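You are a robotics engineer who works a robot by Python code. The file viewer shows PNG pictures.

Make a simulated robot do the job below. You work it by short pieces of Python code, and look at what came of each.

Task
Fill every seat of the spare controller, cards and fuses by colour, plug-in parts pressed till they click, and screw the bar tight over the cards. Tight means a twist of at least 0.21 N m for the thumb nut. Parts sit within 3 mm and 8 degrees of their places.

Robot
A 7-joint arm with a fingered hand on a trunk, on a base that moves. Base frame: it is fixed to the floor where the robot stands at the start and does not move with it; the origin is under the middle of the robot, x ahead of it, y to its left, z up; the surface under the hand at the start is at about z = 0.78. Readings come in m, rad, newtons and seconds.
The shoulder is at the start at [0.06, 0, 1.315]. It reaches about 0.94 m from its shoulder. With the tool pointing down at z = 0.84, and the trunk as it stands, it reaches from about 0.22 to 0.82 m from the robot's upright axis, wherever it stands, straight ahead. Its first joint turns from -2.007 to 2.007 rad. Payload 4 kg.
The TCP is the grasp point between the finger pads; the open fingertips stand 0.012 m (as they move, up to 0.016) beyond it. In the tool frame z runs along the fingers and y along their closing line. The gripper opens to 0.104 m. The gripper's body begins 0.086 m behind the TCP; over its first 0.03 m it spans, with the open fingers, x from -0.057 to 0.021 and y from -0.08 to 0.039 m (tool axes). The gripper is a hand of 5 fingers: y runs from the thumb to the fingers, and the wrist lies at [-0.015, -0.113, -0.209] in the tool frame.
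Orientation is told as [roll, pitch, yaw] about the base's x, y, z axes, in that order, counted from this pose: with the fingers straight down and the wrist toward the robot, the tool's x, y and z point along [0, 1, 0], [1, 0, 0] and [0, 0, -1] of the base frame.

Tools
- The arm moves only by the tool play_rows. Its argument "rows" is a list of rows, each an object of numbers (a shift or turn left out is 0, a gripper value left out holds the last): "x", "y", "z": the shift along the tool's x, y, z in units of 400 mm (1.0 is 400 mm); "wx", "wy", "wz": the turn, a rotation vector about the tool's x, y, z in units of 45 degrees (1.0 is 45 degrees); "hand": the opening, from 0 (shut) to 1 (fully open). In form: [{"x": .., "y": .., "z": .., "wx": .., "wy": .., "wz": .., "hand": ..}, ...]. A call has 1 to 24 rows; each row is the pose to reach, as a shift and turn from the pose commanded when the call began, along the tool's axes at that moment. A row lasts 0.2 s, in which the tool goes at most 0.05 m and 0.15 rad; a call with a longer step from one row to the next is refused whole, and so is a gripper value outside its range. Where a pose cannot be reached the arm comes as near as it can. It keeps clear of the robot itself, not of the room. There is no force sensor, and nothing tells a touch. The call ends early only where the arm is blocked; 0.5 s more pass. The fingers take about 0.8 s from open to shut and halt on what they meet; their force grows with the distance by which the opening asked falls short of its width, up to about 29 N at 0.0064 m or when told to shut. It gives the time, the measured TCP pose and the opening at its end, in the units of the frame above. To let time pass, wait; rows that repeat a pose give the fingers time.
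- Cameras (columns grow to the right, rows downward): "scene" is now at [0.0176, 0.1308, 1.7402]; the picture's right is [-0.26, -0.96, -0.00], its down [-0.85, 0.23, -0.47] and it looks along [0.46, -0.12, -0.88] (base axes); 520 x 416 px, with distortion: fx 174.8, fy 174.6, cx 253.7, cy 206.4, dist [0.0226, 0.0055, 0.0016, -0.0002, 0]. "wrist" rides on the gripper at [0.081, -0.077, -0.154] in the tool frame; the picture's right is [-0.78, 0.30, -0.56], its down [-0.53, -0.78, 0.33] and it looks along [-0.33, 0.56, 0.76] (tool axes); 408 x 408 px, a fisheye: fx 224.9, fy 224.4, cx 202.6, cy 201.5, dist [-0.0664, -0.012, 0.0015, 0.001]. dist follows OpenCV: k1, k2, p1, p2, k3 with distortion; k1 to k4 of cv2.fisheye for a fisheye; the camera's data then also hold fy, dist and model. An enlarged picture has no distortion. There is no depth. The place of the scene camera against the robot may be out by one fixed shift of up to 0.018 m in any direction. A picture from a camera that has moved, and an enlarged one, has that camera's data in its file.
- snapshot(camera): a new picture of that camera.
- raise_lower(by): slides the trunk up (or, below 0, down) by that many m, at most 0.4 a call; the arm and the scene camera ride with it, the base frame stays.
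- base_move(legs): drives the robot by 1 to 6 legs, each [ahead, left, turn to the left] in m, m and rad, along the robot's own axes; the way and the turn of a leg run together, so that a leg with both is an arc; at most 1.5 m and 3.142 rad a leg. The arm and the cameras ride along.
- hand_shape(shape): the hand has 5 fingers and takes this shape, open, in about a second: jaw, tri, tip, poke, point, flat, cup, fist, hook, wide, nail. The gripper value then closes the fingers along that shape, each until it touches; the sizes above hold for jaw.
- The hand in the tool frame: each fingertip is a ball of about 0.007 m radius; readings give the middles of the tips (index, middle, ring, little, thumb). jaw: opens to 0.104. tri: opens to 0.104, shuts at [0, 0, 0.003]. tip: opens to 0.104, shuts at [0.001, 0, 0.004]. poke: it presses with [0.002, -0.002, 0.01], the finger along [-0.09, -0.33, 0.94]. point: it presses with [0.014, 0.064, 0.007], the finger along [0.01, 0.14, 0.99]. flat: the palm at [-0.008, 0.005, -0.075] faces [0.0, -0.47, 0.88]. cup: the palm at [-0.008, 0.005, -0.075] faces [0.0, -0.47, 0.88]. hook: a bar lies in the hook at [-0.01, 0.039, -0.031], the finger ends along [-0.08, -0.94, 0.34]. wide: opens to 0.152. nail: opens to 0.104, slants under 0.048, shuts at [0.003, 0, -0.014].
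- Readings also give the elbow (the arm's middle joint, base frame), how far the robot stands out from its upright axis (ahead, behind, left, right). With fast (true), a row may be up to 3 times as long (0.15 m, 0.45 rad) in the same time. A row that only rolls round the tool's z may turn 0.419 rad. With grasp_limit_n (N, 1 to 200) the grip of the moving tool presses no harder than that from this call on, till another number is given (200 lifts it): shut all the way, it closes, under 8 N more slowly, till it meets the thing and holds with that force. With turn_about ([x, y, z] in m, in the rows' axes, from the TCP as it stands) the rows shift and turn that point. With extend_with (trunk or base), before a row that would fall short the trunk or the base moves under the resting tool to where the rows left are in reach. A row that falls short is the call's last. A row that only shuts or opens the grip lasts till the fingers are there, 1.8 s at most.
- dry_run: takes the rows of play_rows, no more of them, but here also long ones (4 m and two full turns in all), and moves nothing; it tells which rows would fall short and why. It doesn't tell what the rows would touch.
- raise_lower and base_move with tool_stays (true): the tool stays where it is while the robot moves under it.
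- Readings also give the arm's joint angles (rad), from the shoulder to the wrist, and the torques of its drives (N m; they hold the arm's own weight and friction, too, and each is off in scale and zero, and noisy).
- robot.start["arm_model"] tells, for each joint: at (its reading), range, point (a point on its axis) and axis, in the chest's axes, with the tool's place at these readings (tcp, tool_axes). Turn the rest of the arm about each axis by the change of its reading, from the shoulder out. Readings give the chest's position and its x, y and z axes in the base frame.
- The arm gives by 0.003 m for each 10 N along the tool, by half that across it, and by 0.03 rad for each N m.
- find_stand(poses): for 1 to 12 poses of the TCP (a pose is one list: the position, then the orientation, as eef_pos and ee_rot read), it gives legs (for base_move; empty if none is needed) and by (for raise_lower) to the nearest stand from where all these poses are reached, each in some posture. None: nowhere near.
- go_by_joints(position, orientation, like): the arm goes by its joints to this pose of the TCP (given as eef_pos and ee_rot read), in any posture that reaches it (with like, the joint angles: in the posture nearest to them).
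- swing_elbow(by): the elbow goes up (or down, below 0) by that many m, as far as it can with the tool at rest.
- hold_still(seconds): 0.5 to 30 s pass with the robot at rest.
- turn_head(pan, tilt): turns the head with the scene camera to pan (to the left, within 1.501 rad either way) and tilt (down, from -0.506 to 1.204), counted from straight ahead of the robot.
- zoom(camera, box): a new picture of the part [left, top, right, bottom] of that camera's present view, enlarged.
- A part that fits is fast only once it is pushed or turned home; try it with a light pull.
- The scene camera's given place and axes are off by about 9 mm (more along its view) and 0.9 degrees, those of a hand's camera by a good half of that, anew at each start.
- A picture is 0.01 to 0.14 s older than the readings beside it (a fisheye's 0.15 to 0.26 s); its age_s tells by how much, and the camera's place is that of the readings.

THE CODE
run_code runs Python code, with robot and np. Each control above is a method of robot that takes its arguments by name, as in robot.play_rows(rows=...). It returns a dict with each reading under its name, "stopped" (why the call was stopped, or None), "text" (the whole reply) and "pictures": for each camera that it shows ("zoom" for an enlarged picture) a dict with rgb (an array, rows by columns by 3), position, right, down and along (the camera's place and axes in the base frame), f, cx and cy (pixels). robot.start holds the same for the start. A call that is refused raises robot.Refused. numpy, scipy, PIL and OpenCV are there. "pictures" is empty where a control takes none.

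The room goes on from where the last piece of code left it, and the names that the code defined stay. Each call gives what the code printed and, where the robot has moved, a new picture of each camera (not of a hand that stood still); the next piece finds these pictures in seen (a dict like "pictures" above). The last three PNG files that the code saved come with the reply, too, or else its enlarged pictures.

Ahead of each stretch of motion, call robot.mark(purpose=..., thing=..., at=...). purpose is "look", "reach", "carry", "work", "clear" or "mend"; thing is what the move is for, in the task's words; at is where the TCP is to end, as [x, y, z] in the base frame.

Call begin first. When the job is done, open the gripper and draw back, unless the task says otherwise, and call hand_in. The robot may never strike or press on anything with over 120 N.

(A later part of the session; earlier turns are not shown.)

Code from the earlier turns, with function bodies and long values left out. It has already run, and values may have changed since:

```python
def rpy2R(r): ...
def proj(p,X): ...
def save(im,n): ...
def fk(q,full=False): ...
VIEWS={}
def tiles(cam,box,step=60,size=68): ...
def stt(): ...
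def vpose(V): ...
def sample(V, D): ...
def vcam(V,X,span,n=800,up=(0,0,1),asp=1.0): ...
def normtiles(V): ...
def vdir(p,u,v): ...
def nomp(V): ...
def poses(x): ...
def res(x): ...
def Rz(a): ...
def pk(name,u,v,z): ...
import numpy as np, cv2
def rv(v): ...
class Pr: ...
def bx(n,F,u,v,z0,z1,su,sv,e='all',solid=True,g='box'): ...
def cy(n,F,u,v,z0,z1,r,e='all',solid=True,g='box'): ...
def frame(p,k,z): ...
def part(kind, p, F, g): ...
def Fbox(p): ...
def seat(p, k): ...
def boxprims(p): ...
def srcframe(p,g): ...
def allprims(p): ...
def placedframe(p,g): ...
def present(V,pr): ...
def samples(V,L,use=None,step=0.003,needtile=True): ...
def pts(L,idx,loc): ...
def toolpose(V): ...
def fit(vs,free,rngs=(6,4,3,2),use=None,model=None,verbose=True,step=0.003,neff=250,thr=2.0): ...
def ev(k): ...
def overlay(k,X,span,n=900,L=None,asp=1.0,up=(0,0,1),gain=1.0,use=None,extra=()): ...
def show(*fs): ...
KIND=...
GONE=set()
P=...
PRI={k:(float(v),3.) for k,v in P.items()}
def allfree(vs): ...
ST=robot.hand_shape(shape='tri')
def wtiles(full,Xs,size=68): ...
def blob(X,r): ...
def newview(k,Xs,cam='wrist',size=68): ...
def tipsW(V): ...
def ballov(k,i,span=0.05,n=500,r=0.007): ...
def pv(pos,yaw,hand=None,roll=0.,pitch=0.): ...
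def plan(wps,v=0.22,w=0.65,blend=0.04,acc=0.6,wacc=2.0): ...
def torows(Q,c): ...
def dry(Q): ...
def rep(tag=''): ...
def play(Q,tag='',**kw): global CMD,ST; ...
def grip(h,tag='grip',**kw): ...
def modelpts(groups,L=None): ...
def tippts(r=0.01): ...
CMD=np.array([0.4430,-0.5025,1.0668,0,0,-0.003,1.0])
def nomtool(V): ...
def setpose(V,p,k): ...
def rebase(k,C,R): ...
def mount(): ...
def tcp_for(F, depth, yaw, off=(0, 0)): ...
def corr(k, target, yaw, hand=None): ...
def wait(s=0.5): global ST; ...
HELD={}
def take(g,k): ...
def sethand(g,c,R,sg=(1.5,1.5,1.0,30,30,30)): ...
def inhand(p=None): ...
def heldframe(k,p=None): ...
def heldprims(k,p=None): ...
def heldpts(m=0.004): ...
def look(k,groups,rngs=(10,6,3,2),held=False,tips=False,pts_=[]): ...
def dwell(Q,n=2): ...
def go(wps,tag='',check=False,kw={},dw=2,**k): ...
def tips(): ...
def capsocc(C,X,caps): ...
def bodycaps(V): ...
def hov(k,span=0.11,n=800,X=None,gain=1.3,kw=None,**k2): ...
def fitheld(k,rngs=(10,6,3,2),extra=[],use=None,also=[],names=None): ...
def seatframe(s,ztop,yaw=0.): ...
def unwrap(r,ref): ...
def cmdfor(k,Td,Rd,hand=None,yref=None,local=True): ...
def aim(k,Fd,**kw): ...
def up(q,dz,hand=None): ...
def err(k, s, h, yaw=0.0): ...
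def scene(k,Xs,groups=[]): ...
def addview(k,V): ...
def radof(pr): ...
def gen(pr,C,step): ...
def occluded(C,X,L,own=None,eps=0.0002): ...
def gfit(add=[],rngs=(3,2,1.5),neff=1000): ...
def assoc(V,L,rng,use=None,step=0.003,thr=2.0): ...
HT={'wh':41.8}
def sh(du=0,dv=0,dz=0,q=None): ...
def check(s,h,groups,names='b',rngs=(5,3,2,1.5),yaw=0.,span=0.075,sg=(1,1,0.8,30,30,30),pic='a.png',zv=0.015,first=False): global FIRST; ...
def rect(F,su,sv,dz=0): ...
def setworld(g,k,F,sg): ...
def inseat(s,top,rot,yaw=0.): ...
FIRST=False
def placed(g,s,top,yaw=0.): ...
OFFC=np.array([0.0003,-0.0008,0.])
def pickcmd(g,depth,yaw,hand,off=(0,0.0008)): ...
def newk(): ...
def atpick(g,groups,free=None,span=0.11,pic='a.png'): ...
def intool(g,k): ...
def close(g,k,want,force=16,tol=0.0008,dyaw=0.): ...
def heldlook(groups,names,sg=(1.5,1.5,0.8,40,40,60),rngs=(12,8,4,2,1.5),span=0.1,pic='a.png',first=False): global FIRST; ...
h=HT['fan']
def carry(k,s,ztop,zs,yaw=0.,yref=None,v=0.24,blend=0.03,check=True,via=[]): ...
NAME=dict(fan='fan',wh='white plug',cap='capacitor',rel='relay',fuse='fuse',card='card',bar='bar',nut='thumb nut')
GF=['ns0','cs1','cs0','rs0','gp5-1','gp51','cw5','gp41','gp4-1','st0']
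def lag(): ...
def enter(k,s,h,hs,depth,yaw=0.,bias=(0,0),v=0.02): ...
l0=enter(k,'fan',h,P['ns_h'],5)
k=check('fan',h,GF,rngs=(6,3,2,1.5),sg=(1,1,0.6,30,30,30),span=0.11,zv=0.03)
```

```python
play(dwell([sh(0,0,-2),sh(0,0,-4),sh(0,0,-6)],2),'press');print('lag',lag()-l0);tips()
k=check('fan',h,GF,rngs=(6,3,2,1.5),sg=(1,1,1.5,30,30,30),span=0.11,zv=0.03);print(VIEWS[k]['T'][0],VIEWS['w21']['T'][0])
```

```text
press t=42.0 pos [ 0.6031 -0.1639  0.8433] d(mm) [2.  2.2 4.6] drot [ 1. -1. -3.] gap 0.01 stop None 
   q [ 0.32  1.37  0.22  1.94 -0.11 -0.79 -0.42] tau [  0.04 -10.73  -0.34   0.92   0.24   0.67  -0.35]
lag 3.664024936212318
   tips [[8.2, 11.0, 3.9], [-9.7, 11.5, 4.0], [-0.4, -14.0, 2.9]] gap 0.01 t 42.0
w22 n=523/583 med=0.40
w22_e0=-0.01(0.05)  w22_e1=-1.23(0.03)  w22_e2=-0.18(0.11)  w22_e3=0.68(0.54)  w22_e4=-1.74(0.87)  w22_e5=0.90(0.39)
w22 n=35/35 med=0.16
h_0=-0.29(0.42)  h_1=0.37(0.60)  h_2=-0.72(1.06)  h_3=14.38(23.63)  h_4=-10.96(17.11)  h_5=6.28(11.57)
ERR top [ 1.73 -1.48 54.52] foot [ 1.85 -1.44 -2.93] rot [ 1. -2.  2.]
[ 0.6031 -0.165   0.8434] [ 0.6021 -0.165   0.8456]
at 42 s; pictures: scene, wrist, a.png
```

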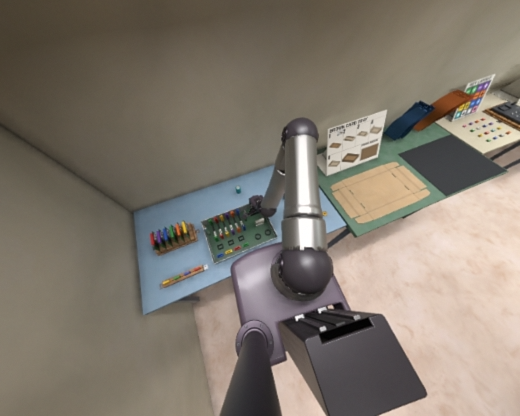

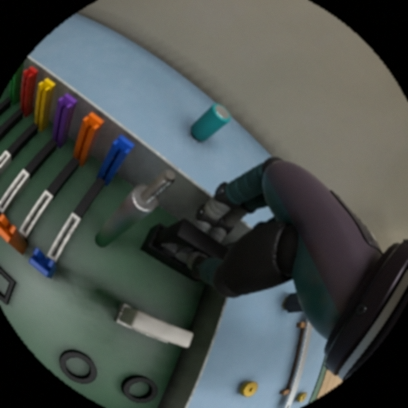

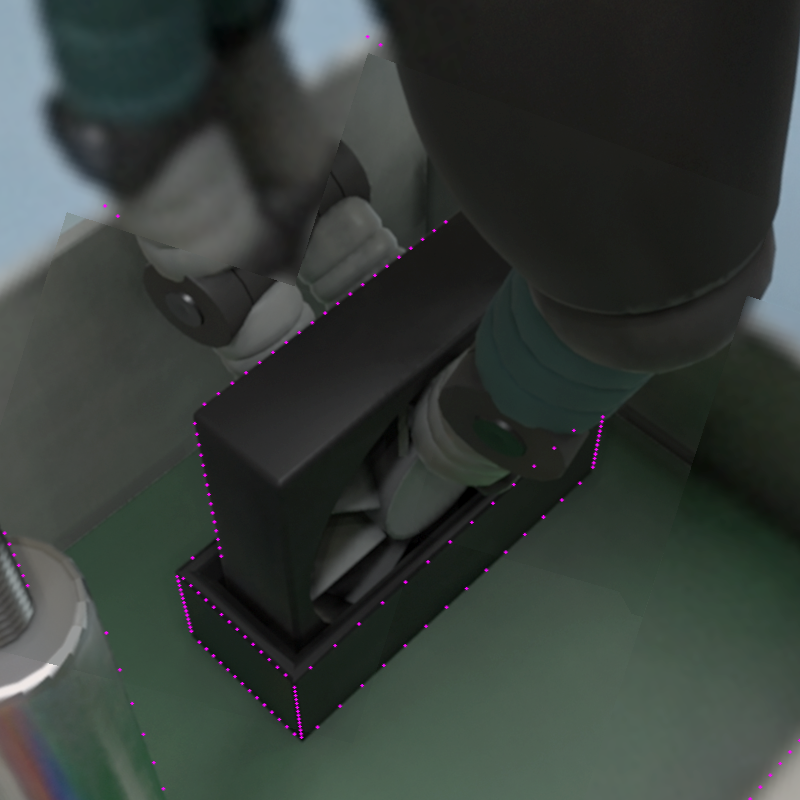

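```python
play([sh(0,0,-1.5),sh(0,0,-3),sh(0,0,-3)],'press');print('lag',lag()-l0)
play(dwell([sh(0,0,3),sh(0,0,6.5),sh(0,0,9.5),sh(0,0,11)],2),'pull');print('lag',lag()-l0);tips()
k=check('fan',h,GF,rngs=(6,3,2,1.5),sg=(1,1,1.5,30,30,30),span=0.11,zv=0.03);print(VIEWS[k]['T'][0],VIEWS['w22']['T'][0],CMD)
```

```text
press t=42.8 pos [ 0.6031 -0.1638  0.8428] d(mm) [2.  2.3 7.1] drot [-0. -2. -5.] gap 0.01 stop None 
   q [ 0.32  1.37  0.22  1.94 -0.11 -0.8  -0.42] tau [-0.1  -8.08 -0.75  1.22  0.19  1.2  -0.35]
lag 6.1640249362122645
pull t=44.1 pos [ 0.6009 -0.1648  0.8473] d(mm) [-0.2  1.3  0.6] drot [ 2. -1. -6.] gap 0.01 stop None 
   q [ 0.32  1.36  0.22  1.95 -0.11 -0.79 -0.42] tau [  0.55 -15.4    2.12   0.74  -0.24  -0.76  -0.23]
lag -0.3359750637876857
   tips [[8.2, 11.0, 3.9], [-8.5, 11.3, 4.9], [-0.2, -14.0, 3.1]] gap 0.01 t 44.1
w23 n=508/569 med=0.37
w23_e0=0.64(0.06)  w23_e1=-1.14(0.03)  w23_e2=-1.07(0.10)  w23_e3=-0.12(0.51)  w23_e4=0.07(0.85)  w23_e5=0.53(0.39)
w23 n=36/36 med=0.14
h_0=0.69(0.43)  h_1=-0.25(0.60)  h_2=0.90(1.07)  h_3=-18.38(22.91)  h_4=13.17(17.50)  h_5=-2.68(11.37)
ERR top [-0.08 -1.73 55.8 ] foot [ 0.92 -0.88 -1.63] rot [ 15. -17.   6.]
[ 0.6018 -0.1659  0.8457] [ 0.6031 -0.165   0.8434] [ 0.6011 -0.1661  0.8467 -0.0334 -0.04    0.1691  0.    ]
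at 44 s; pictures: scene, wrist, a.png
```

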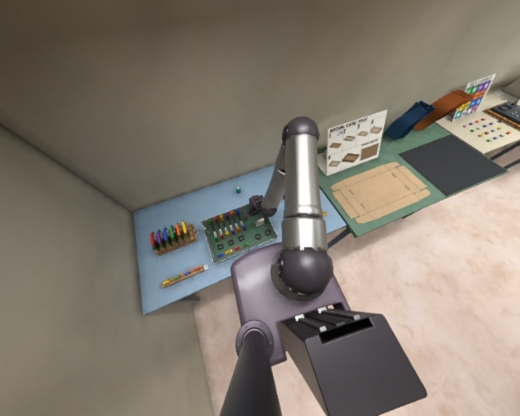

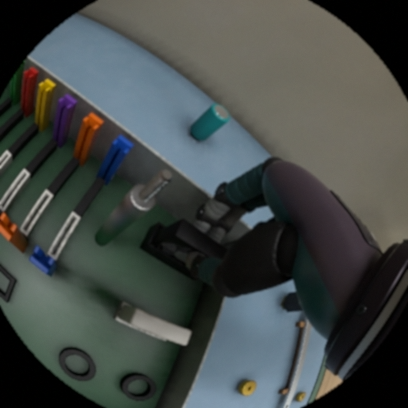

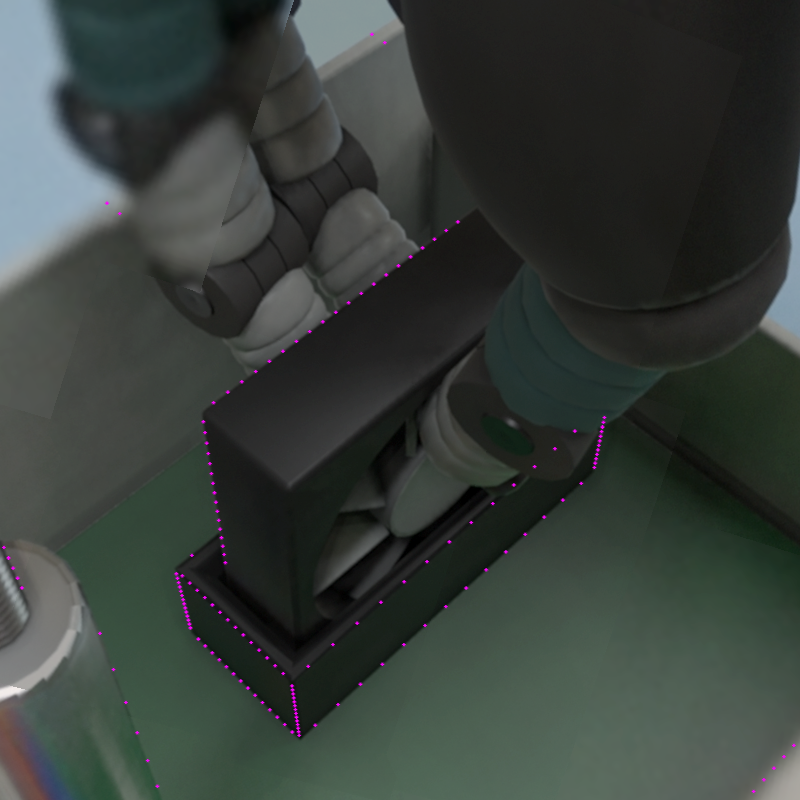

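```python
play(dwell([sh(0.3,0.5,1.5),sh(0.6,1,3)],2),'pull');print('lag',lag()-l0);tips()
k=check('fan',h,GF,rngs=(6,3,2,1.5),sg=(1,1,1.5,30,30,30),span=0.11,zv=0.03);print(VIEWS[k]['T'][0],VIEWS['w23']['T'][0],CMD)
X=seatframe('fan',20)[0]+Fbox(P)[1]@[0,0.012,0]
save(np.hstack([overlay(j,X,0.06,500,L=[],gain=2) for j in ('w22','w23',k)]),'b.png')
```

```text
pull t=45.0 pos [ 0.6006 -0.1642  0.8493] d(mm) [-1.   0.8 -0.4] drot [ 1.  1. -6.] gap 0.01 stop None 
   q [ 0.32  1.35  0.22  1.96 -0.1  -0.79 -0.42] tau [ -0.15 -15.7    2.86   0.43  -0.2   -0.92  -0.24]
lag -1.3359750637876866
   tips [[8.2, 11.0, 3.9], [-8.5, 11.3, 4.9], [-0.2, -14.0, 3.1]] gap 0.01 t 45.0
w24 n=527/586 med=0.34
w24_e0=1.53(0.06)  w24_e1=-1.13(0.03)  w24_e2=0.16(0.11)  w24_e3=0.54(0.54)  w24_e4=-0.52(0.87)  w24_e5=0.89(0.40)
w24 n=37/37 med=0.16
h_0=-0.05(0.42)  h_1=-0.01(0.60)  h_2=-0.03(1.07)  h_3=7.89(23.18)  h_4=-10.11(16.89)  h_5=0.79(11.33)
ERR top [ 0.54 -1.27 59.76] foot [ 1.07 -1.03  2.32] rot [ 4. -9.  5.]
[ 0.6023 -0.1655  0.8496] [ 0.6018 -0.1659  0.8457] [ 0.6016 -0.165   0.8497 -0.0334 -0.04    0.1691  0.    ]
at 45 s; pictures: scene, wrist, a.png, b.png
```

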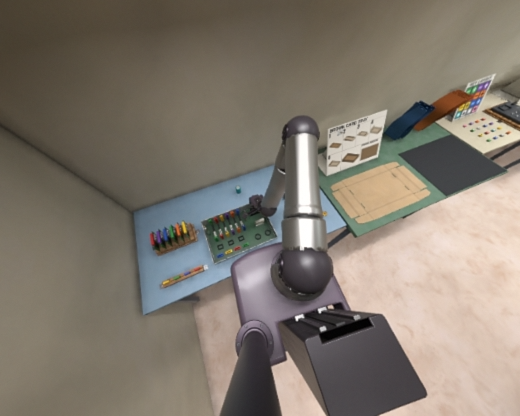

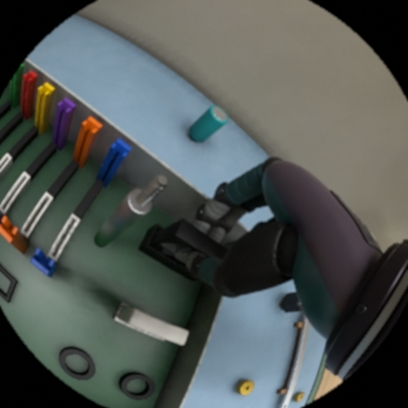

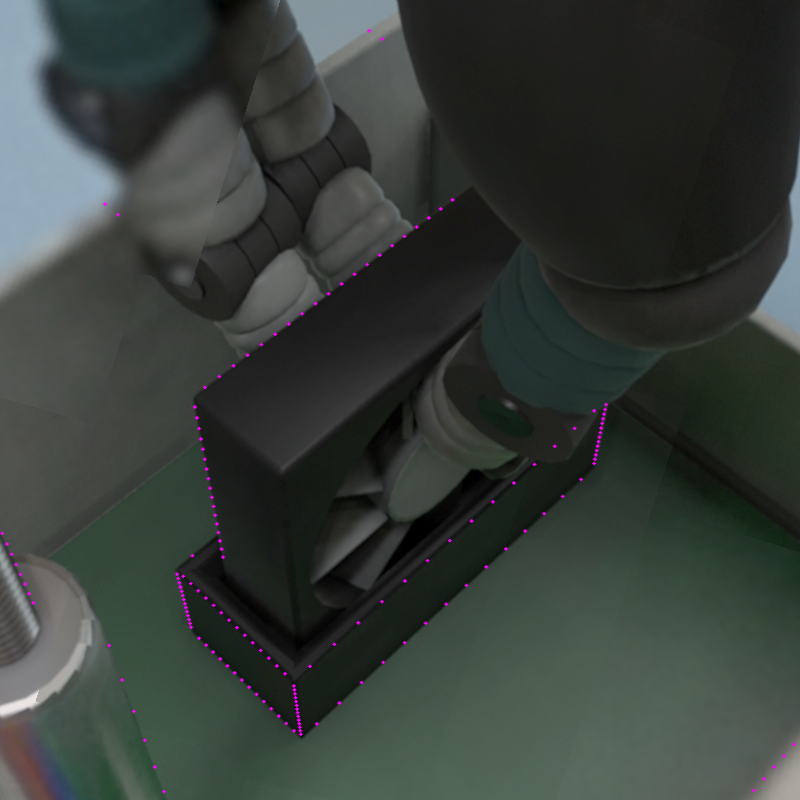

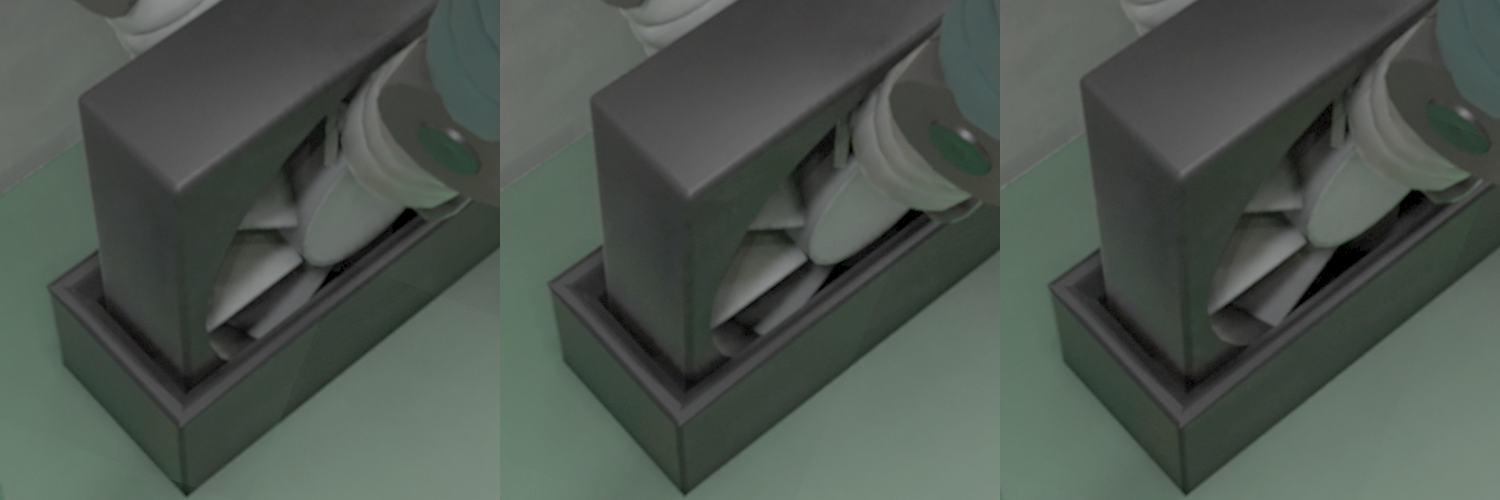

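```python
go([sh(0.5,0,-5.3)],'set',v=0.02,dw=1);print('lag',lag()-l0)
placed('fan','fan',P['fan_h'])
robot.mark(purpose='clear',thing='fan',at=list(CMD[:3]+[0,0,0.06]))
play([up(CMD,0,0.2),up(CMD,0,0.28)],'open')
q=pickcmd('cap1',0.014,0.12,0.47,off=(0,0.002));q[2]-=0.001
robot.mark(purpose='reach',thing='capacitor',at=list(q[:3]))
a=up(CMD,0,0.3);a[2]=0.90;b=q.copy();b[2]=0.90
# the wrist camera passes above the stud: check its lowest point on the way
print('camera z',0.90+0.15-0.03,'stud top',P['bz']*1e-3+0.124)
Q=plan([a,b,q],v=[0.15,0.22,0.1],blend=0.025)
ws=np.array([Fbox(P)[0]+Fbox(P)[1]@[0,-0.11,0.124]])
print('min horizontal distance TCP-stud',np.linalg.norm(Q[:,:2]-ws[:,:2],axis=1).min(),dry(Q))
play(dwell(Q),'to cap1')
k=atpick('cap1',['gp01','gp11','gp21','gp31','gp41','gp51','wb','rel1'])
```

```text
set t=45.8 pos [ 0.6016 -0.1644  0.8444] d(mm) [-0.5  0.5 -0. ] drot [ 1.  1. -6.] gap 0.01 stop None 
   q [ 0.31  1.36  0.22  1.94 -0.1  -0.79 -0.42] tau [  0.44 -14.37   2.31  -0.27  -0.32  -0.72  -0.16]
lag -0.9359750637877307
open t=47.5 pos [ 0.6013 -0.1641  0.8445] d(mm) [-0.8  0.8  0.1] drot [ 1.  1. -6.] gap 0.0276 stop None 
   q [ 0.31  1.36  0.22  1.95 -0.1  -0.79 -0.42] tau [  0.15 -15.64   3.1   -1.31  -0.33  -1.1   -0.2 ]
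camera z 1.02 stud top 0.9203067281320365
min horizontal distance TCP-stud 0.0723973493471656 every row is in reach
fingertips at the last pose, as now bent (base frame): [[0.799, -0.095, 0.827], [0.8, -0.113, 0.827], [0.775, -0.132, 0.887], [0.775, -0.143, 0.893], [0.757, -0.11, 0.828]]
to cap1 t=50.0 pos [ 0.7806 -0.1059  0.8314] d(mm) [1.2 1.6 0.9] drot [0. 5. 1.] gap 0.0476 stop None 
   q [ 0.05  1.44  0.19  1.33  0.21 -0.26 -0.44] tau [  0.6  -18.74   2.58  -5.26  -0.24  -0.81  -0.2 ]
w25 n=220/233 med=0.30
w25_e0=-0.40(0.11)  w25_e1=-0.83(0.11)  w25_e2=1.05(0.19)  w25_e3=-0.73(0.90)  w25_e4=0.01(1.25)  w25_e5=1.26(0.62)
w25 part top in tool [ 0.1 -3.4 -9.6] yaw err 0.124 true-cmd [1.1 0.9 1.9]
at 50 s; pictures: scene, wrist, a.png
```

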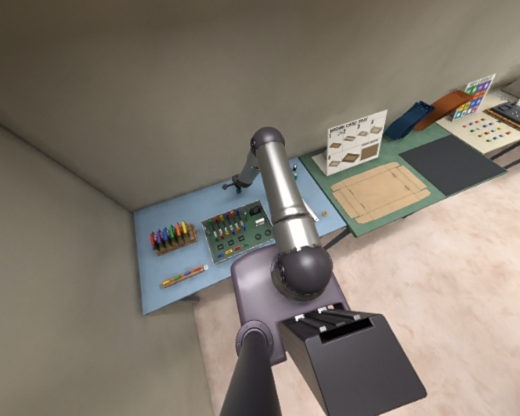

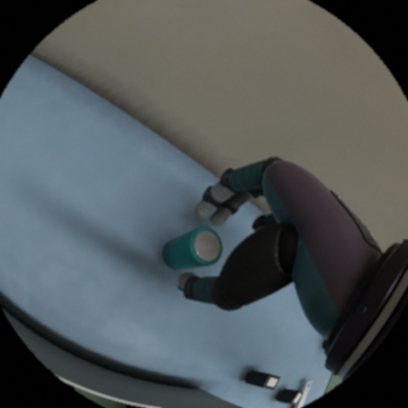

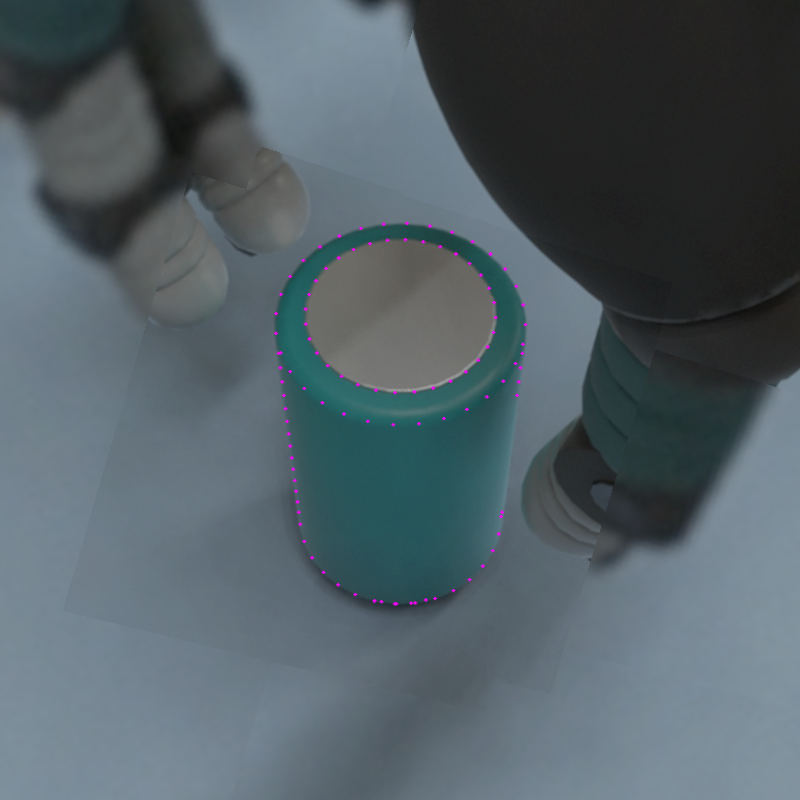

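```python
def heldlook(groups,names,sg=(1.5,1.5,0.4,40,40,60),rngs=(12,8,4,2,1.5),span=0.1,pic='a.png',first=False,onsrc=True):
    global FIRST
    g=HELD['g'];k=newk();GONE.discard(g);V=newview(k,modelpts(groups+[g])+heldpts());GONE.add(g);V['gone'].add(g);V['extra']=heldprims(k)
    for i in range(6): PRI[k+'_e%d'%i]=(0.,0.8 if i<3 else 1.5)
    fit([k],ev(k),rngs=(8,5,3,2));show(*ev(k))
    if onsrc: setworld(g,k,srcframe(P,g),sg)
    else: c_,R_=inhand();sethand(g,c_,R_,sg=sg)
    FIRST=first;fitheld(k,rngs=rngs,names=names);FIRST=False;print(k,'inhand',np.round(inhand()[0]*1e3,1))
    if pic: save(hov(k,span,800,gain=1.5),pic)
    return k
close('cap1',k,(0,-0.8,-10))
k=heldlook(['gp01','gp11','gp21','gp31','gp41','gp51','wb','rel1','rel2'],'bl',sg=(1.5,1.5,0.4,40,40,0.1))
```

```text
shift [ 0.  -2.6  0. ]
grip t=52.2 pos [ 0.7767 -0.105   0.8308] d(mm) [-0.1  2.8  0.3] drot [1. 3. 1.] gap 0.0248 stop None 
   q [ 0.06  1.44  0.19  1.34  0.21 -0.28 -0.44] tau [  0.09 -19.32   2.26  -5.38  -0.18  -0.75  -0.2 ]
   tips [[9.2, 18.0, 2.6], [-7.9, 19.3, 3.3], [1.1, -20.7, 3.2]] gap 0.0248 t 52.2
w26 n=87/90 med=0.28
w26_e0=0.60(0.23)  w26_e1=-0.05(0.60)  w26_e2=-0.32(0.45)  w26_e3=0.08(1.39)  w26_e4=-0.18(1.42)  w26_e5=0.93(1.27)
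w26 n=69/75 med=0.28
h_0=1.32(0.15)  h_1=-1.10(0.17)  h_2=-0.01(0.29)  h_3=-2.82(3.70)  h_4=35.60(3.35)  h_5=0.00(0.10)
w26 inhand [ -0.9  -1.8 -11.2]
at 52 s; pictures: scene, wrist, a.png
```

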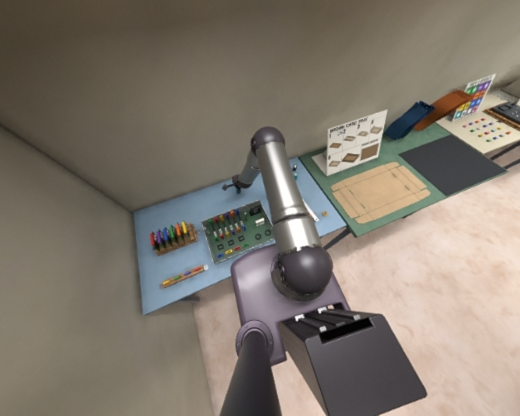

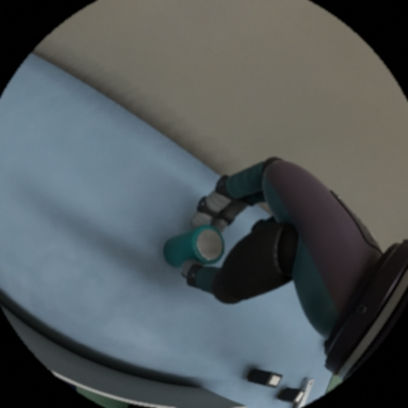

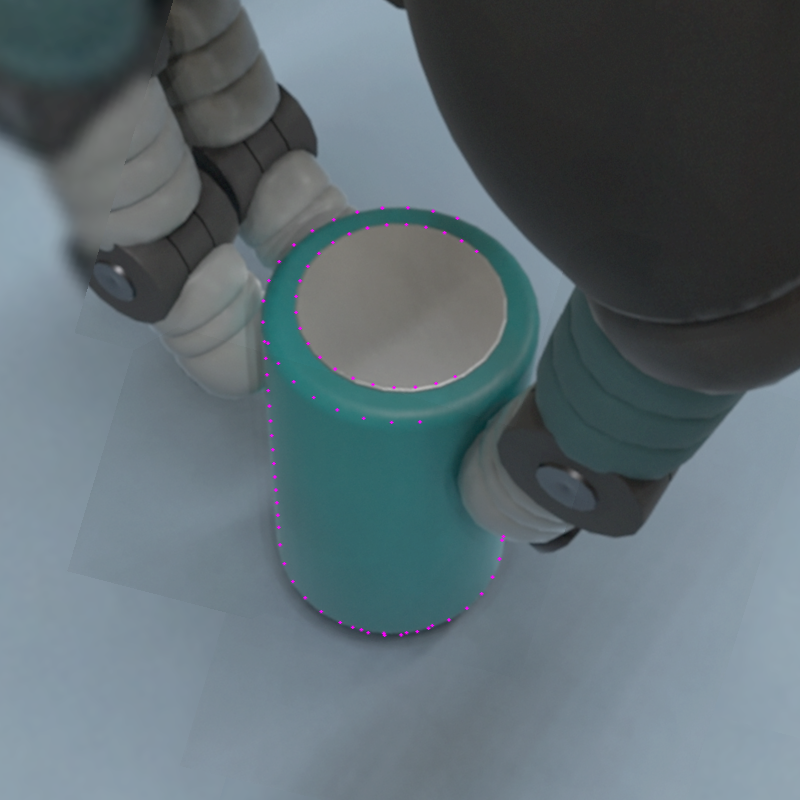

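```python
def bodycaps(V):
    st=V['st'];T,Rt=V.get('T',toolpose(V));W=lambda q:T+Rt@np.array(q);caps=[]
    ft=np.array(st['fingertips'])
    for i in range(4):
        k=np.array([ft[i][0]*0.6-0.004,0.028,-0.075]);mid=(ft[i]+k)/2+np.array([0,0.014,0])
        if ft[i][2]<-0.03: caps+=[(W(ft[i]),W([ft[i][0],0.018,-0.045]),0.009,0.011)];continue
        caps+=[(W(ft[i]),W(mid),0.007,0.011),(W(mid),W(k),0.011,0.016)]
    k=np.array([0.0,-0.036,-0.08]);ip=ft[4]+[0,-0.009,-0.016];mid=np.array([0,0.45*ft[4][1]-0.028,-0.045])
    caps+=[(W(ft[4]+[0,0.001,-0.003]),W(ip),0.009,0.011),(W(ip),W(mid),0.011,0.012),(W(mid+[0,0,-0.008]),W(k),0.016,0.022),(W([-0.005,0.02,-0.085]),W([-0.012,-0.06,-0.15]),0.028,0.042)]
    if V['cam']=='scene':
        ch=np.array(st['chest position']);Pp=fk(np.array(st['joint angles']),True)[2]+ch
        caps+=[(Pp[0],Pp[1],0.075,0.075),(Pp[1],Pp[3],0.065,0.06),(Pp[3],Pp[5],0.06,0.06),(W([-0.015,-0.113,-0.209]),W([-0.012,-0.06,-0.15]),0.05,0.04),(W([0.081,-0.077,-0.154]),W([0.081,-0.077,-0.16]),0.022,0.022)]
    return caps
def keepyaw(k,yaw):
    # for round parts: turn the part's own frame so that the wanted tool yaw comes out
    c_,R_=inhand();Rt=rpy2R([0,0,yaw]);W_=Rt@R_;return np.arctan2(W_[1,0],W_[0,0])-P['ba']*1e-3
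HT['cap']=P['cap_h']-1.0;h=HT['cap'];yw=keepyaw(k,0.12)
carry(k,'cap0',P['cs_h']+h+5,0.925,yaw=yw)
GC=['cs0','cs1','rs0','fs0','fs1','gp5-1','ws0']
k=check('cap0',h,GC,names='bl',rngs=(10,6,3,2,1.5),sg=(1,1,0.5,40,40,0.1),span=0.11,zv=0.03,yaw=yw)
```

```text
dry: every row is in reach
fingertips at the last pose, as now bent (base frame): [[0.476, -0.189, 0.855], [0.48, -0.206, 0.854], [0.456, -0.223, 0.922], [0.456, -0.234, 0.929], [0.439, -0.201, 0.855]]
carry t=55.5 pos [ 0.461  -0.2009  0.8584] d(mm) [0.8 0.  0.6] drot [-3.  0.  0.] gap 0.0227 stop None 
   q [ 0.47  1.42  0.1   2.27 -0.25 -1.12 -0.44] tau [  0.02 -12.72   1.5    3.83  -0.26  -0.86  -0.19]
   tips [[8.7, 17.2, 5.0], [-9.5, 19.3, 3.9], [-0.8, -21.9, 2.8]] gap 0.0227 t 55.5
w27 n=757/765 med=0.35
w27_e0=-0.11(0.11)  w27_e1=-1.01(0.08)  w27_e2=0.74(0.16)  w27_e3=0.41(0.89)  w27_e4=-0.37(1.18)  w27_e5=0.06(0.51)
w27 n=81/90 med=0.58
h_0=-0.63(0.16)  h_1=-0.04(0.15)  h_2=0.34(0.28)  h_3=6.20(3.41)  h_4=-8.29(3.26)  h_5=-0.00(0.10)
ERR top [ 0.92 -2.77 74.07] foot [ 0.55 -3.33 15.13] rot [-10.   6.   1.]
at 56 s; pictures: scene, wrist, a.png
```

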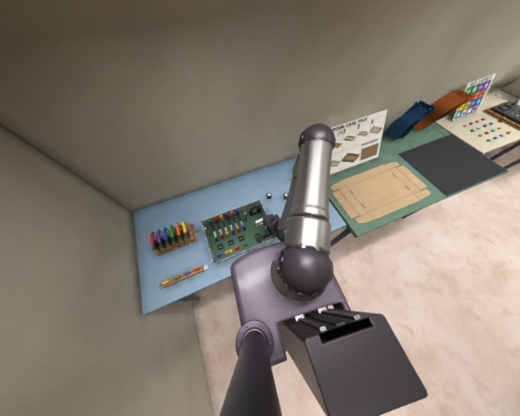

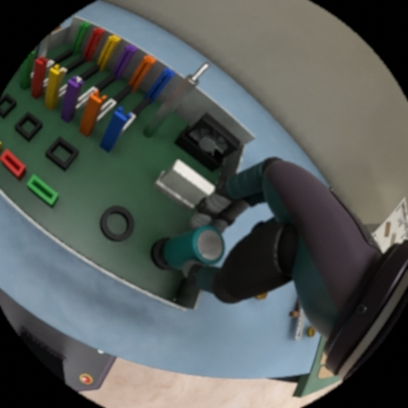

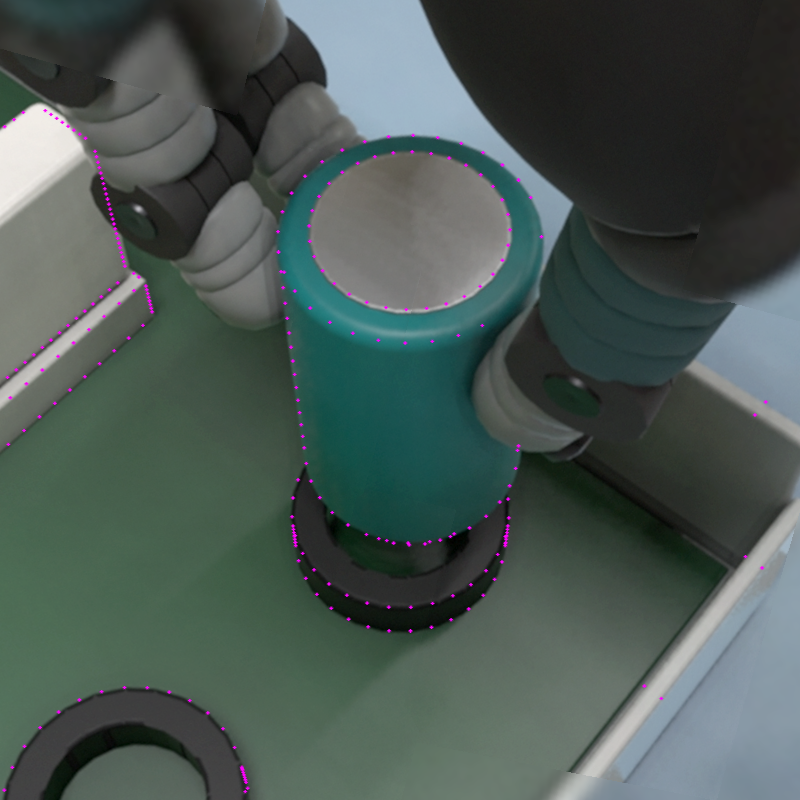

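```python
src8=r'''
_gen1=_gen1 if '_gen1' in globals() else gen
RHO=[0.0035]
def iscapb(pr):
    g=pr.g.rstrip('@')
    if g=='held': g=HELD['g']
    return g in KIND and KIND[g]=='cap' and pr.n[-1]=='b'
def gen(pr,C,step):
    if not iscapb(pr): return _gen1(pr,C,step)
    h=pr.h;r=RHO[0];c=(C-pr.c)@pr.R;loc=[];tan=[]
    for a in np.arange(40)*2*np.pi/40:
        rad=np.array([np.cos(a),np.sin(a),0])
        for s in (-1,1):
            X=rad*(h[0]-r)+[0,0,s*(h[2]-r)];e=c-X;ph=np.arctan(-(e@rad)/e[2])
            if ph*s<0: continue
            n=rad*np.cos(ph)+[0,0,np.sin(ph)];t=np.cross(n,e);loc.append((X+r*n)/h);tan.append(pr.R@t/np.linalg.norm(t))
    d=np.hypot(c[0],c[1])
    if d>h[0]*1.5:
        for s in (-1,1):
            a=np.arctan2(c[1],c[0])+s*np.arccos(h[0]/d)
            for z in np.linspace(-1,1,16)*(1-r/h[2]): loc.append([np.cos(a),np.sin(a),z]);tan.append(pr.R[:,2])
    return np.array(loc),np.array(tan)
_rad0=_rad0 if '_rad0' in globals() else radof
def radof(pr): return RHO[0] if iscapb(pr) else _rad0(pr)
'''
open('lib8.py','w').write(src8); exec(src8)
cf=['cap_r','cap_hb','cap_e','cap_lr','cap_h','cap1x','cap1y','cap2x','cap2y'];cv_=['w0','w1','w3','w4','w17','w18','w25','s1','s0']
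for rho in (0.002,0.003,0.004,0.005):
    RHO[0]=rho;fit(cv_,cf,rngs=(3,2,1.5),use=lambda pr:pr.n in('cap1b','cap1l','cap2b','cap2l'));show(*cf)
```

```text
w0 n=192/192 med=0.25 w1 n=192/192 med=0.19 w3 n=96/96 med=0.17 w4 n=102/102 med=0.26 w17 n=126/126 med=0.25 w18 n=126/126 med=0.29 w25 n=90/90 med=0.42 s1 n=192/192 med=0.22 s0 n=192/192 med=0.27
cap_r=15.84(0.02)  cap_hb=52.94(0.10)  cap_e=0.07(0.08)  cap_lr=11.93(0.03)  cap_h=59.96(0.06)  cap1x=777.14(0.03)  cap1y=-106.93(0.03)  cap2x=773.94(0.08)  cap2y=-488.83(0.08)
w0 n=192/192 med=0.26 w1 n=192/192 med=0.20 w3 n=96/96 med=0.15 w4 n=102/102 med=0.23 w17 n=125/125 med=0.23 w18 n=126/126 med=0.36 w25 n=90/90 med=0.49 s1 n=192/192 med=0.24 s0 n=192/192 med=0.27
cap_r=15.86(0.02)  cap_hb=53.48(0.10)  cap_e=-0.54(0.08)  cap_lr=11.93(0.03)  cap_h=59.96(0.06)  cap1x=777.14(0.03)  cap1y=-106.93(0.03)  cap2x=773.93(0.08)  cap2y=-488.83(0.08)
w0 n=192/192 med=0.25 w1 n=192/192 med=0.21 w3 n=96/96 med=0.17 w4 n=102/102 med=0.33 w17 n=125/125 med=0.27 w18 n=125/125 med=0.44 w25 n=90/90 med=0.49 s1 n=192/192 med=0.25 s0 n=192/192 med=0.27
cap_r=15.88(0.02)  cap_hb=54.00(0.11)  cap_e=-1.15(0.08)  cap_lr=11.93(0.03)  cap_h=59.96(0.06)  cap1x=777.15(0.03)  cap1y=-106.93(0.03)  cap2x=773.92(0.08)  cap2y=-488.83(0.08)
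w0 n=192/192 med=0.24 w1 n=192/192 med=0.23 w3 n=96/96 med=0.22 w4 n=102/102 med=0.37 w17 n=125/125 med=0.36 w18 n=125/125 med=0.46 w25 n=90/90 med=0.60 s1 n=192/192 med=0.26 s0 n=192/192 med=0.28
cap_r=15.89(0.02)  cap_hb=54.52(0.11)  cap_e=-1.77(0.09)  cap_lr=11.93(0.03)  cap_h=59.95(0.06)  cap1x=777.15(0.03)  cap1y=-106.93(0.03)  cap2x=773.91(0.08)  cap2y=-488.82(0.08)
at 56 s; pictures: none, as the robot has not moved
```

```python
RHO[0]=0.0017;fit(cv_,cf,rngs=(2,1.5),use=lambda pr:pr.n in('cap1b','cap1l','cap2b','cap2l'));show(*cf)
HT['cap']=h=59.8
setworld('cap1','w26',srcframe(P,'cap1'),(1.5,1.5,1.0,40,40,0.1));fitheld('w26',rngs=(8,4,2,1.5),names='bl');print(inhand()[0])
c_,R_=inhand();sethand('cap1',c_,R_,(1,1,1.0,40,40,0.1));fitheld('w27',rngs=(8,4,2,1.5),names='bl');print(inhand()[0]);err('w27','cap0',h,yw)
save(hov('w27',0.08,900,X=seatframe('cap0',35)[0]),'a.png')
```

```text
w0 n=192/192 med=0.26 w1 n=192/192 med=0.18 w3 n=96/96 med=0.17 w4 n=102/102 med=0.26 w17 n=126/126 med=0.29 w18 n=126/126 med=0.28 w25 n=90/90 med=0.36 s1 n=192/192 med=0.22 s0 n=192/192 med=0.27
cap_r=15.83(0.02)  cap_hb=52.78(0.10)  cap_e=0.25(0.08)  cap_lr=11.93(0.03)  cap_h=59.97(0.06)  cap1x=777.14(0.03)  cap1y=-106.94(0.03)  cap2x=773.94(0.08)  cap2y=-488.82(0.08)
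w26 n=88/88 med=0.37
h_0=1.43(0.17)  h_1=-1.24(0.16)  h_2=-0.21(0.30)  h_3=-1.91(3.10)  h_4=36.78(3.17)  h_5=0.00(0.10)
[-0.0009 -0.0019 -0.0114]
w27 n=88/88 med=0.30
h_0=-0.18(0.15)  h_1=-0.49(0.15)  h_2=-0.35(0.28)  h_3=-4.21(2.84)  h_4=-17.79(2.77)  h_5=0.00(0.10)
[-0.0008 -0.0024 -0.0118]
ERR top [ 0.22 -2.03 74.95] foot [ 0.41 -3.1  15.16] rot [-18.  -3.   1.]
at 56 s; pictures: a.png
```

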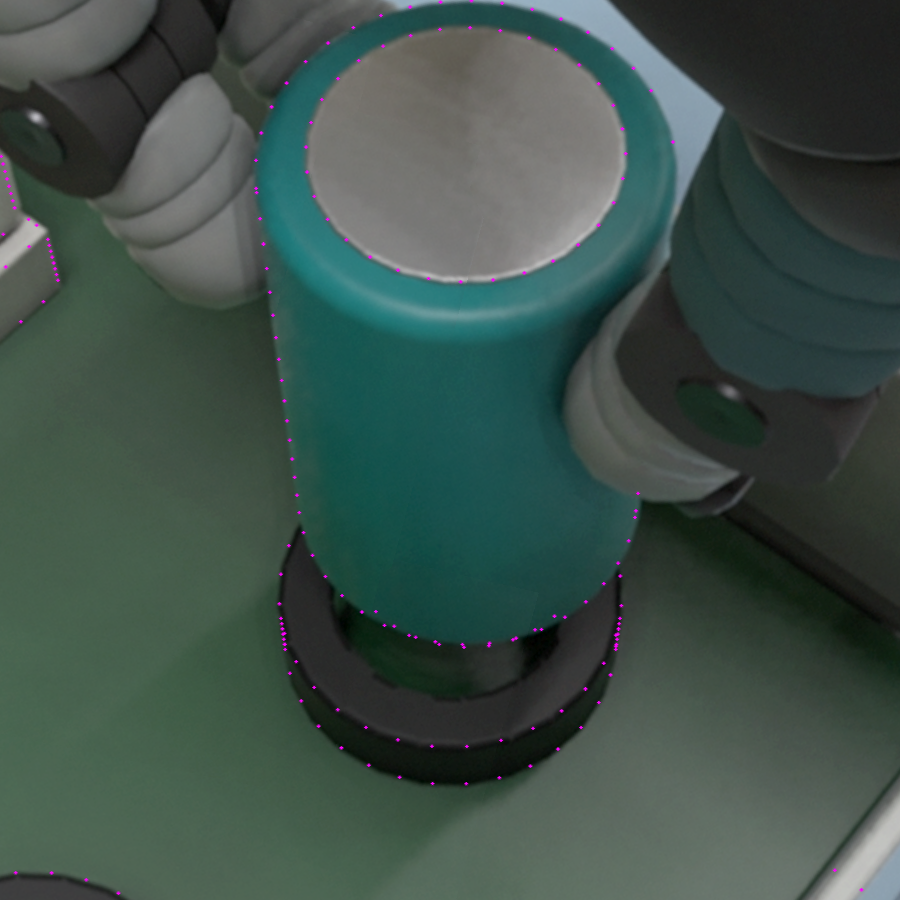

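```python
def hover2(k,s,h,hs,yaw=0.,gap=2.0):
    go([aim(k,seatframe(s,h+hs+gap,yaw))],'align',v=0.02)
hover2('w27','cap0',h,P['cs_h'],yw)
k=check('cap0',h,GC,names='bl',rngs=(6,3,2,1.5),sg=(1,1,0.5,30,30,0.1),span=0.1,zv=0.03,yaw=yw)
```

```text
align t=56.9 pos [ 0.4598 -0.1989  0.854 ] d(mm) [ 0.2 -0.1  0.5] drot [3. 2. 0.] gap 0.0227 stop None 
   q [ 0.48  1.43  0.1   2.26 -0.27 -1.1  -0.43] tau [ -0.16 -12.36   1.74   3.61  -0.3   -0.79  -0.2 ]
w28 n=652/666 med=0.37
w28_e0=0.46(0.10)  w28_e1=-0.53(0.07)  w28_e2=-0.10(0.16)  w28_e3=0.66(0.95)  w28_e4=-0.63(1.17)  w28_e5=-0.65(0.51)
w28 n=85/86 med=0.29
h_0=-0.07(0.14)  h_1=-0.08(0.13)  h_2=-0.07(0.26)  h_3=0.26(2.78)  h_4=-10.22(2.71)  h_5=0.00(0.10)
ERR top [-0.2   0.77 69.57] foot [-0.23  0.34  9.78] rot [-7.  1.  1.]
at 57 s; pictures: scene, wrist, a.png
```

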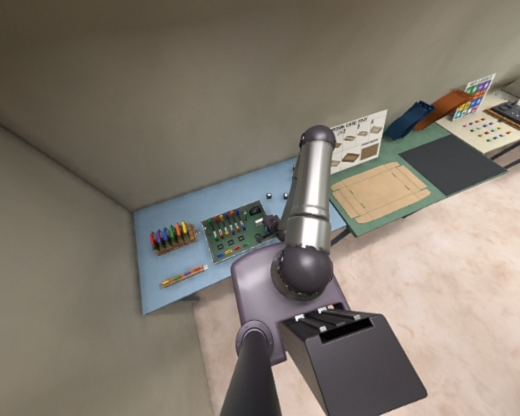

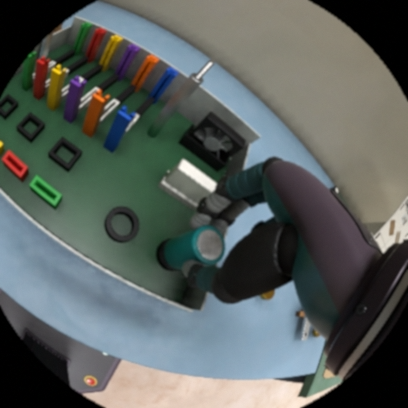

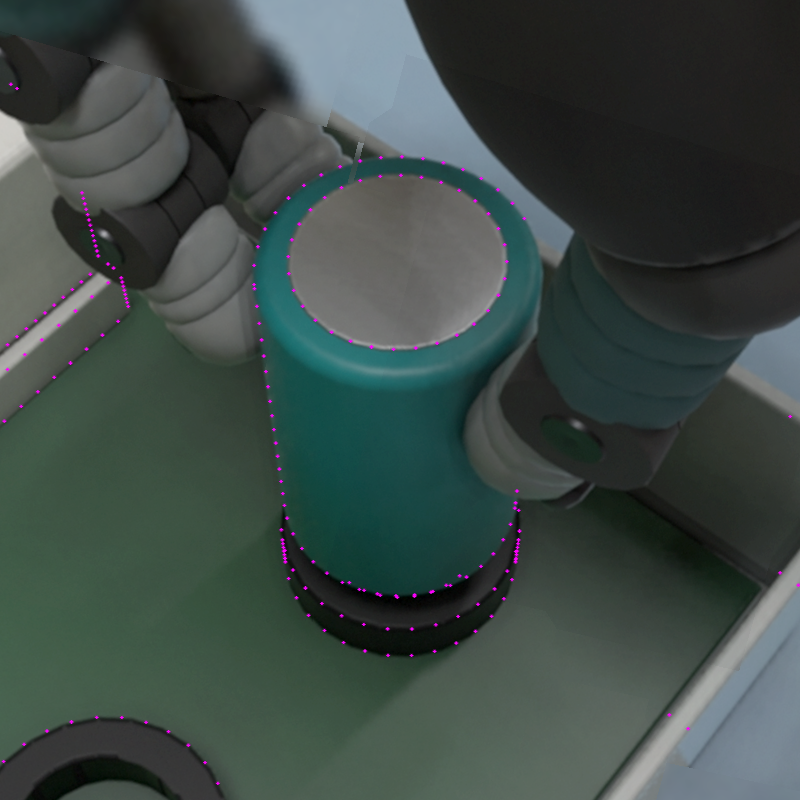

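```python
robot.mark(purpose='work',thing='capacitor',at=list(seatframe('cap0',49)[0]))
l0=lag()
go([sh(0.1,-0.3,-8)],'press',v=0.015);print('lag',lag()-l0);tips()
k=check('cap0',h,GC,names='bl',rngs=(8,4,2,1.5),sg=(1,1,1.5,30,30,0.1),span=0.1,zv=0.03,yaw=yw)
```

```text
press t=58.1 pos [ 0.4602 -0.1979  0.8491] d(mm) [0.4 1.1 3.6] drot [ 3. -0.  0.] gap 0.0236 stop None 
   q [ 0.48  1.45  0.1   2.24 -0.27 -1.1  -0.43] tau [  0.1  -11.7    0.64   2.32   0.    -0.11  -0.25]
lag 3.0999999999999917
   tips [[8.4, 16.8, 3.7], [-8.2, 17.0, 4.2], [-0.8, -21.9, 2.8]] gap 0.0236 t 58.1
w29 n=670/677 med=0.36
w29_e0=0.65(0.10)  w29_e1=-0.36(0.07)  w29_e2=-0.40(0.15)  w29_e3=0.38(0.91)  w29_e4=-0.62(1.16)  w29_e5=-1.13(0.51)
w29 n=86/86 med=0.33
h_0=-0.29(0.16)  h_1=-0.15(0.15)  h_2=-1.15(0.29)  h_3=12.63(2.86)  h_4=-18.71(2.76)  h_5=-0.00(0.10)
ERR top [ 0.61  1.91 65.35] foot [-0.17  0.36  5.58] rot [-26.  13.   2.]
at 58 s; pictures: scene, wrist, a.png
```

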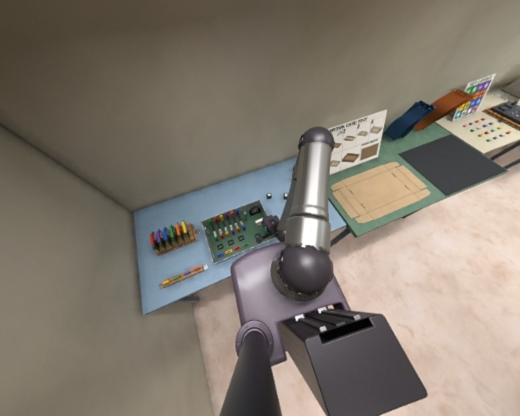

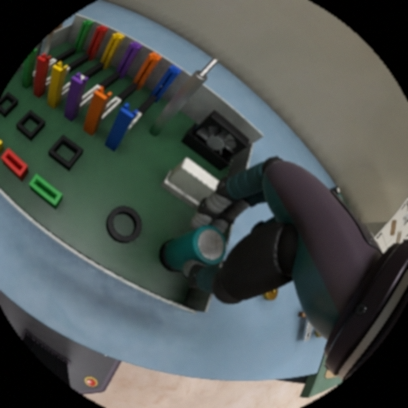

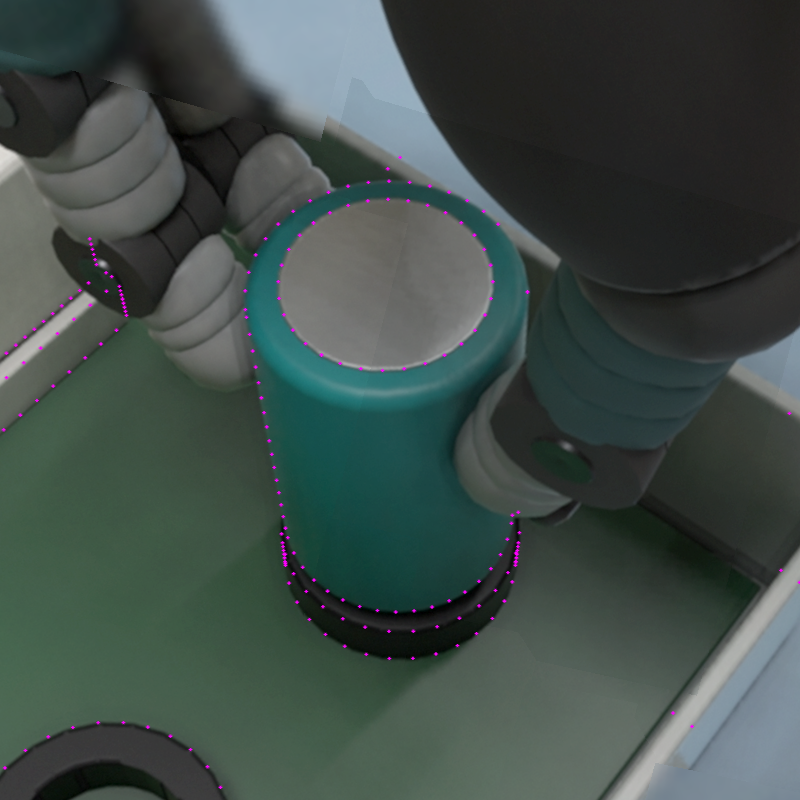

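```python
go([sh(-0.6,-1.7,-3),sh(-0.8,-2.0,-9.5)],'press',v=0.015,blend=0.001);print('lag',lag()-l0);tips()
k=check('cap0',h,GC,names='bl',rngs=(8,4,2,1.5),sg=(1,1,1.5,30,30,0.1),span=0.1,zv=0.03,yaw=yw);print(VIEWS[k]['T'][0])
```

```text
press t=59.4 pos [ 0.4604 -0.199   0.8442] d(mm) [1.2 2.1 8.2] drot [ 3. -4.  2.] gap 0.0247 stop None 
   q [ 0.48  1.47  0.09  2.22 -0.28 -1.11 -0.43] tau [-0.12 -8.45 -0.89  2.56  0.29  1.28 -0.33]
lag 7.699999999999929
   tips [[8.4, 16.8, 3.7], [-8.2, 17.0, 4.2], [-0.6, -21.1, 3.0]] gap 0.0247 t 59.4
w30 n=682/691 med=0.38
w30_e0=-0.15(0.09)  w30_e1=-0.16(0.06)  w30_e2=-0.65(0.15)  w30_e3=0.66(0.88)  w30_e4=-0.20(1.14)  w30_e5=-1.87(0.50)
w30 n=84/84 med=0.40
h_0=0.56(0.16)  h_1=-0.46(0.16)  h_2=-1.84(0.31)  h_3=3.72(2.68)  h_4=40.00(2.83)  h_5=0.00(0.10)
ERR top [-0.5   0.6  61.84] foot [-1.26  1.5   2.06] rot [15. 13.  2.]
[ 0.4604 -0.1995  0.8433]
at 59 s; pictures: scene, wrist, a.png
```

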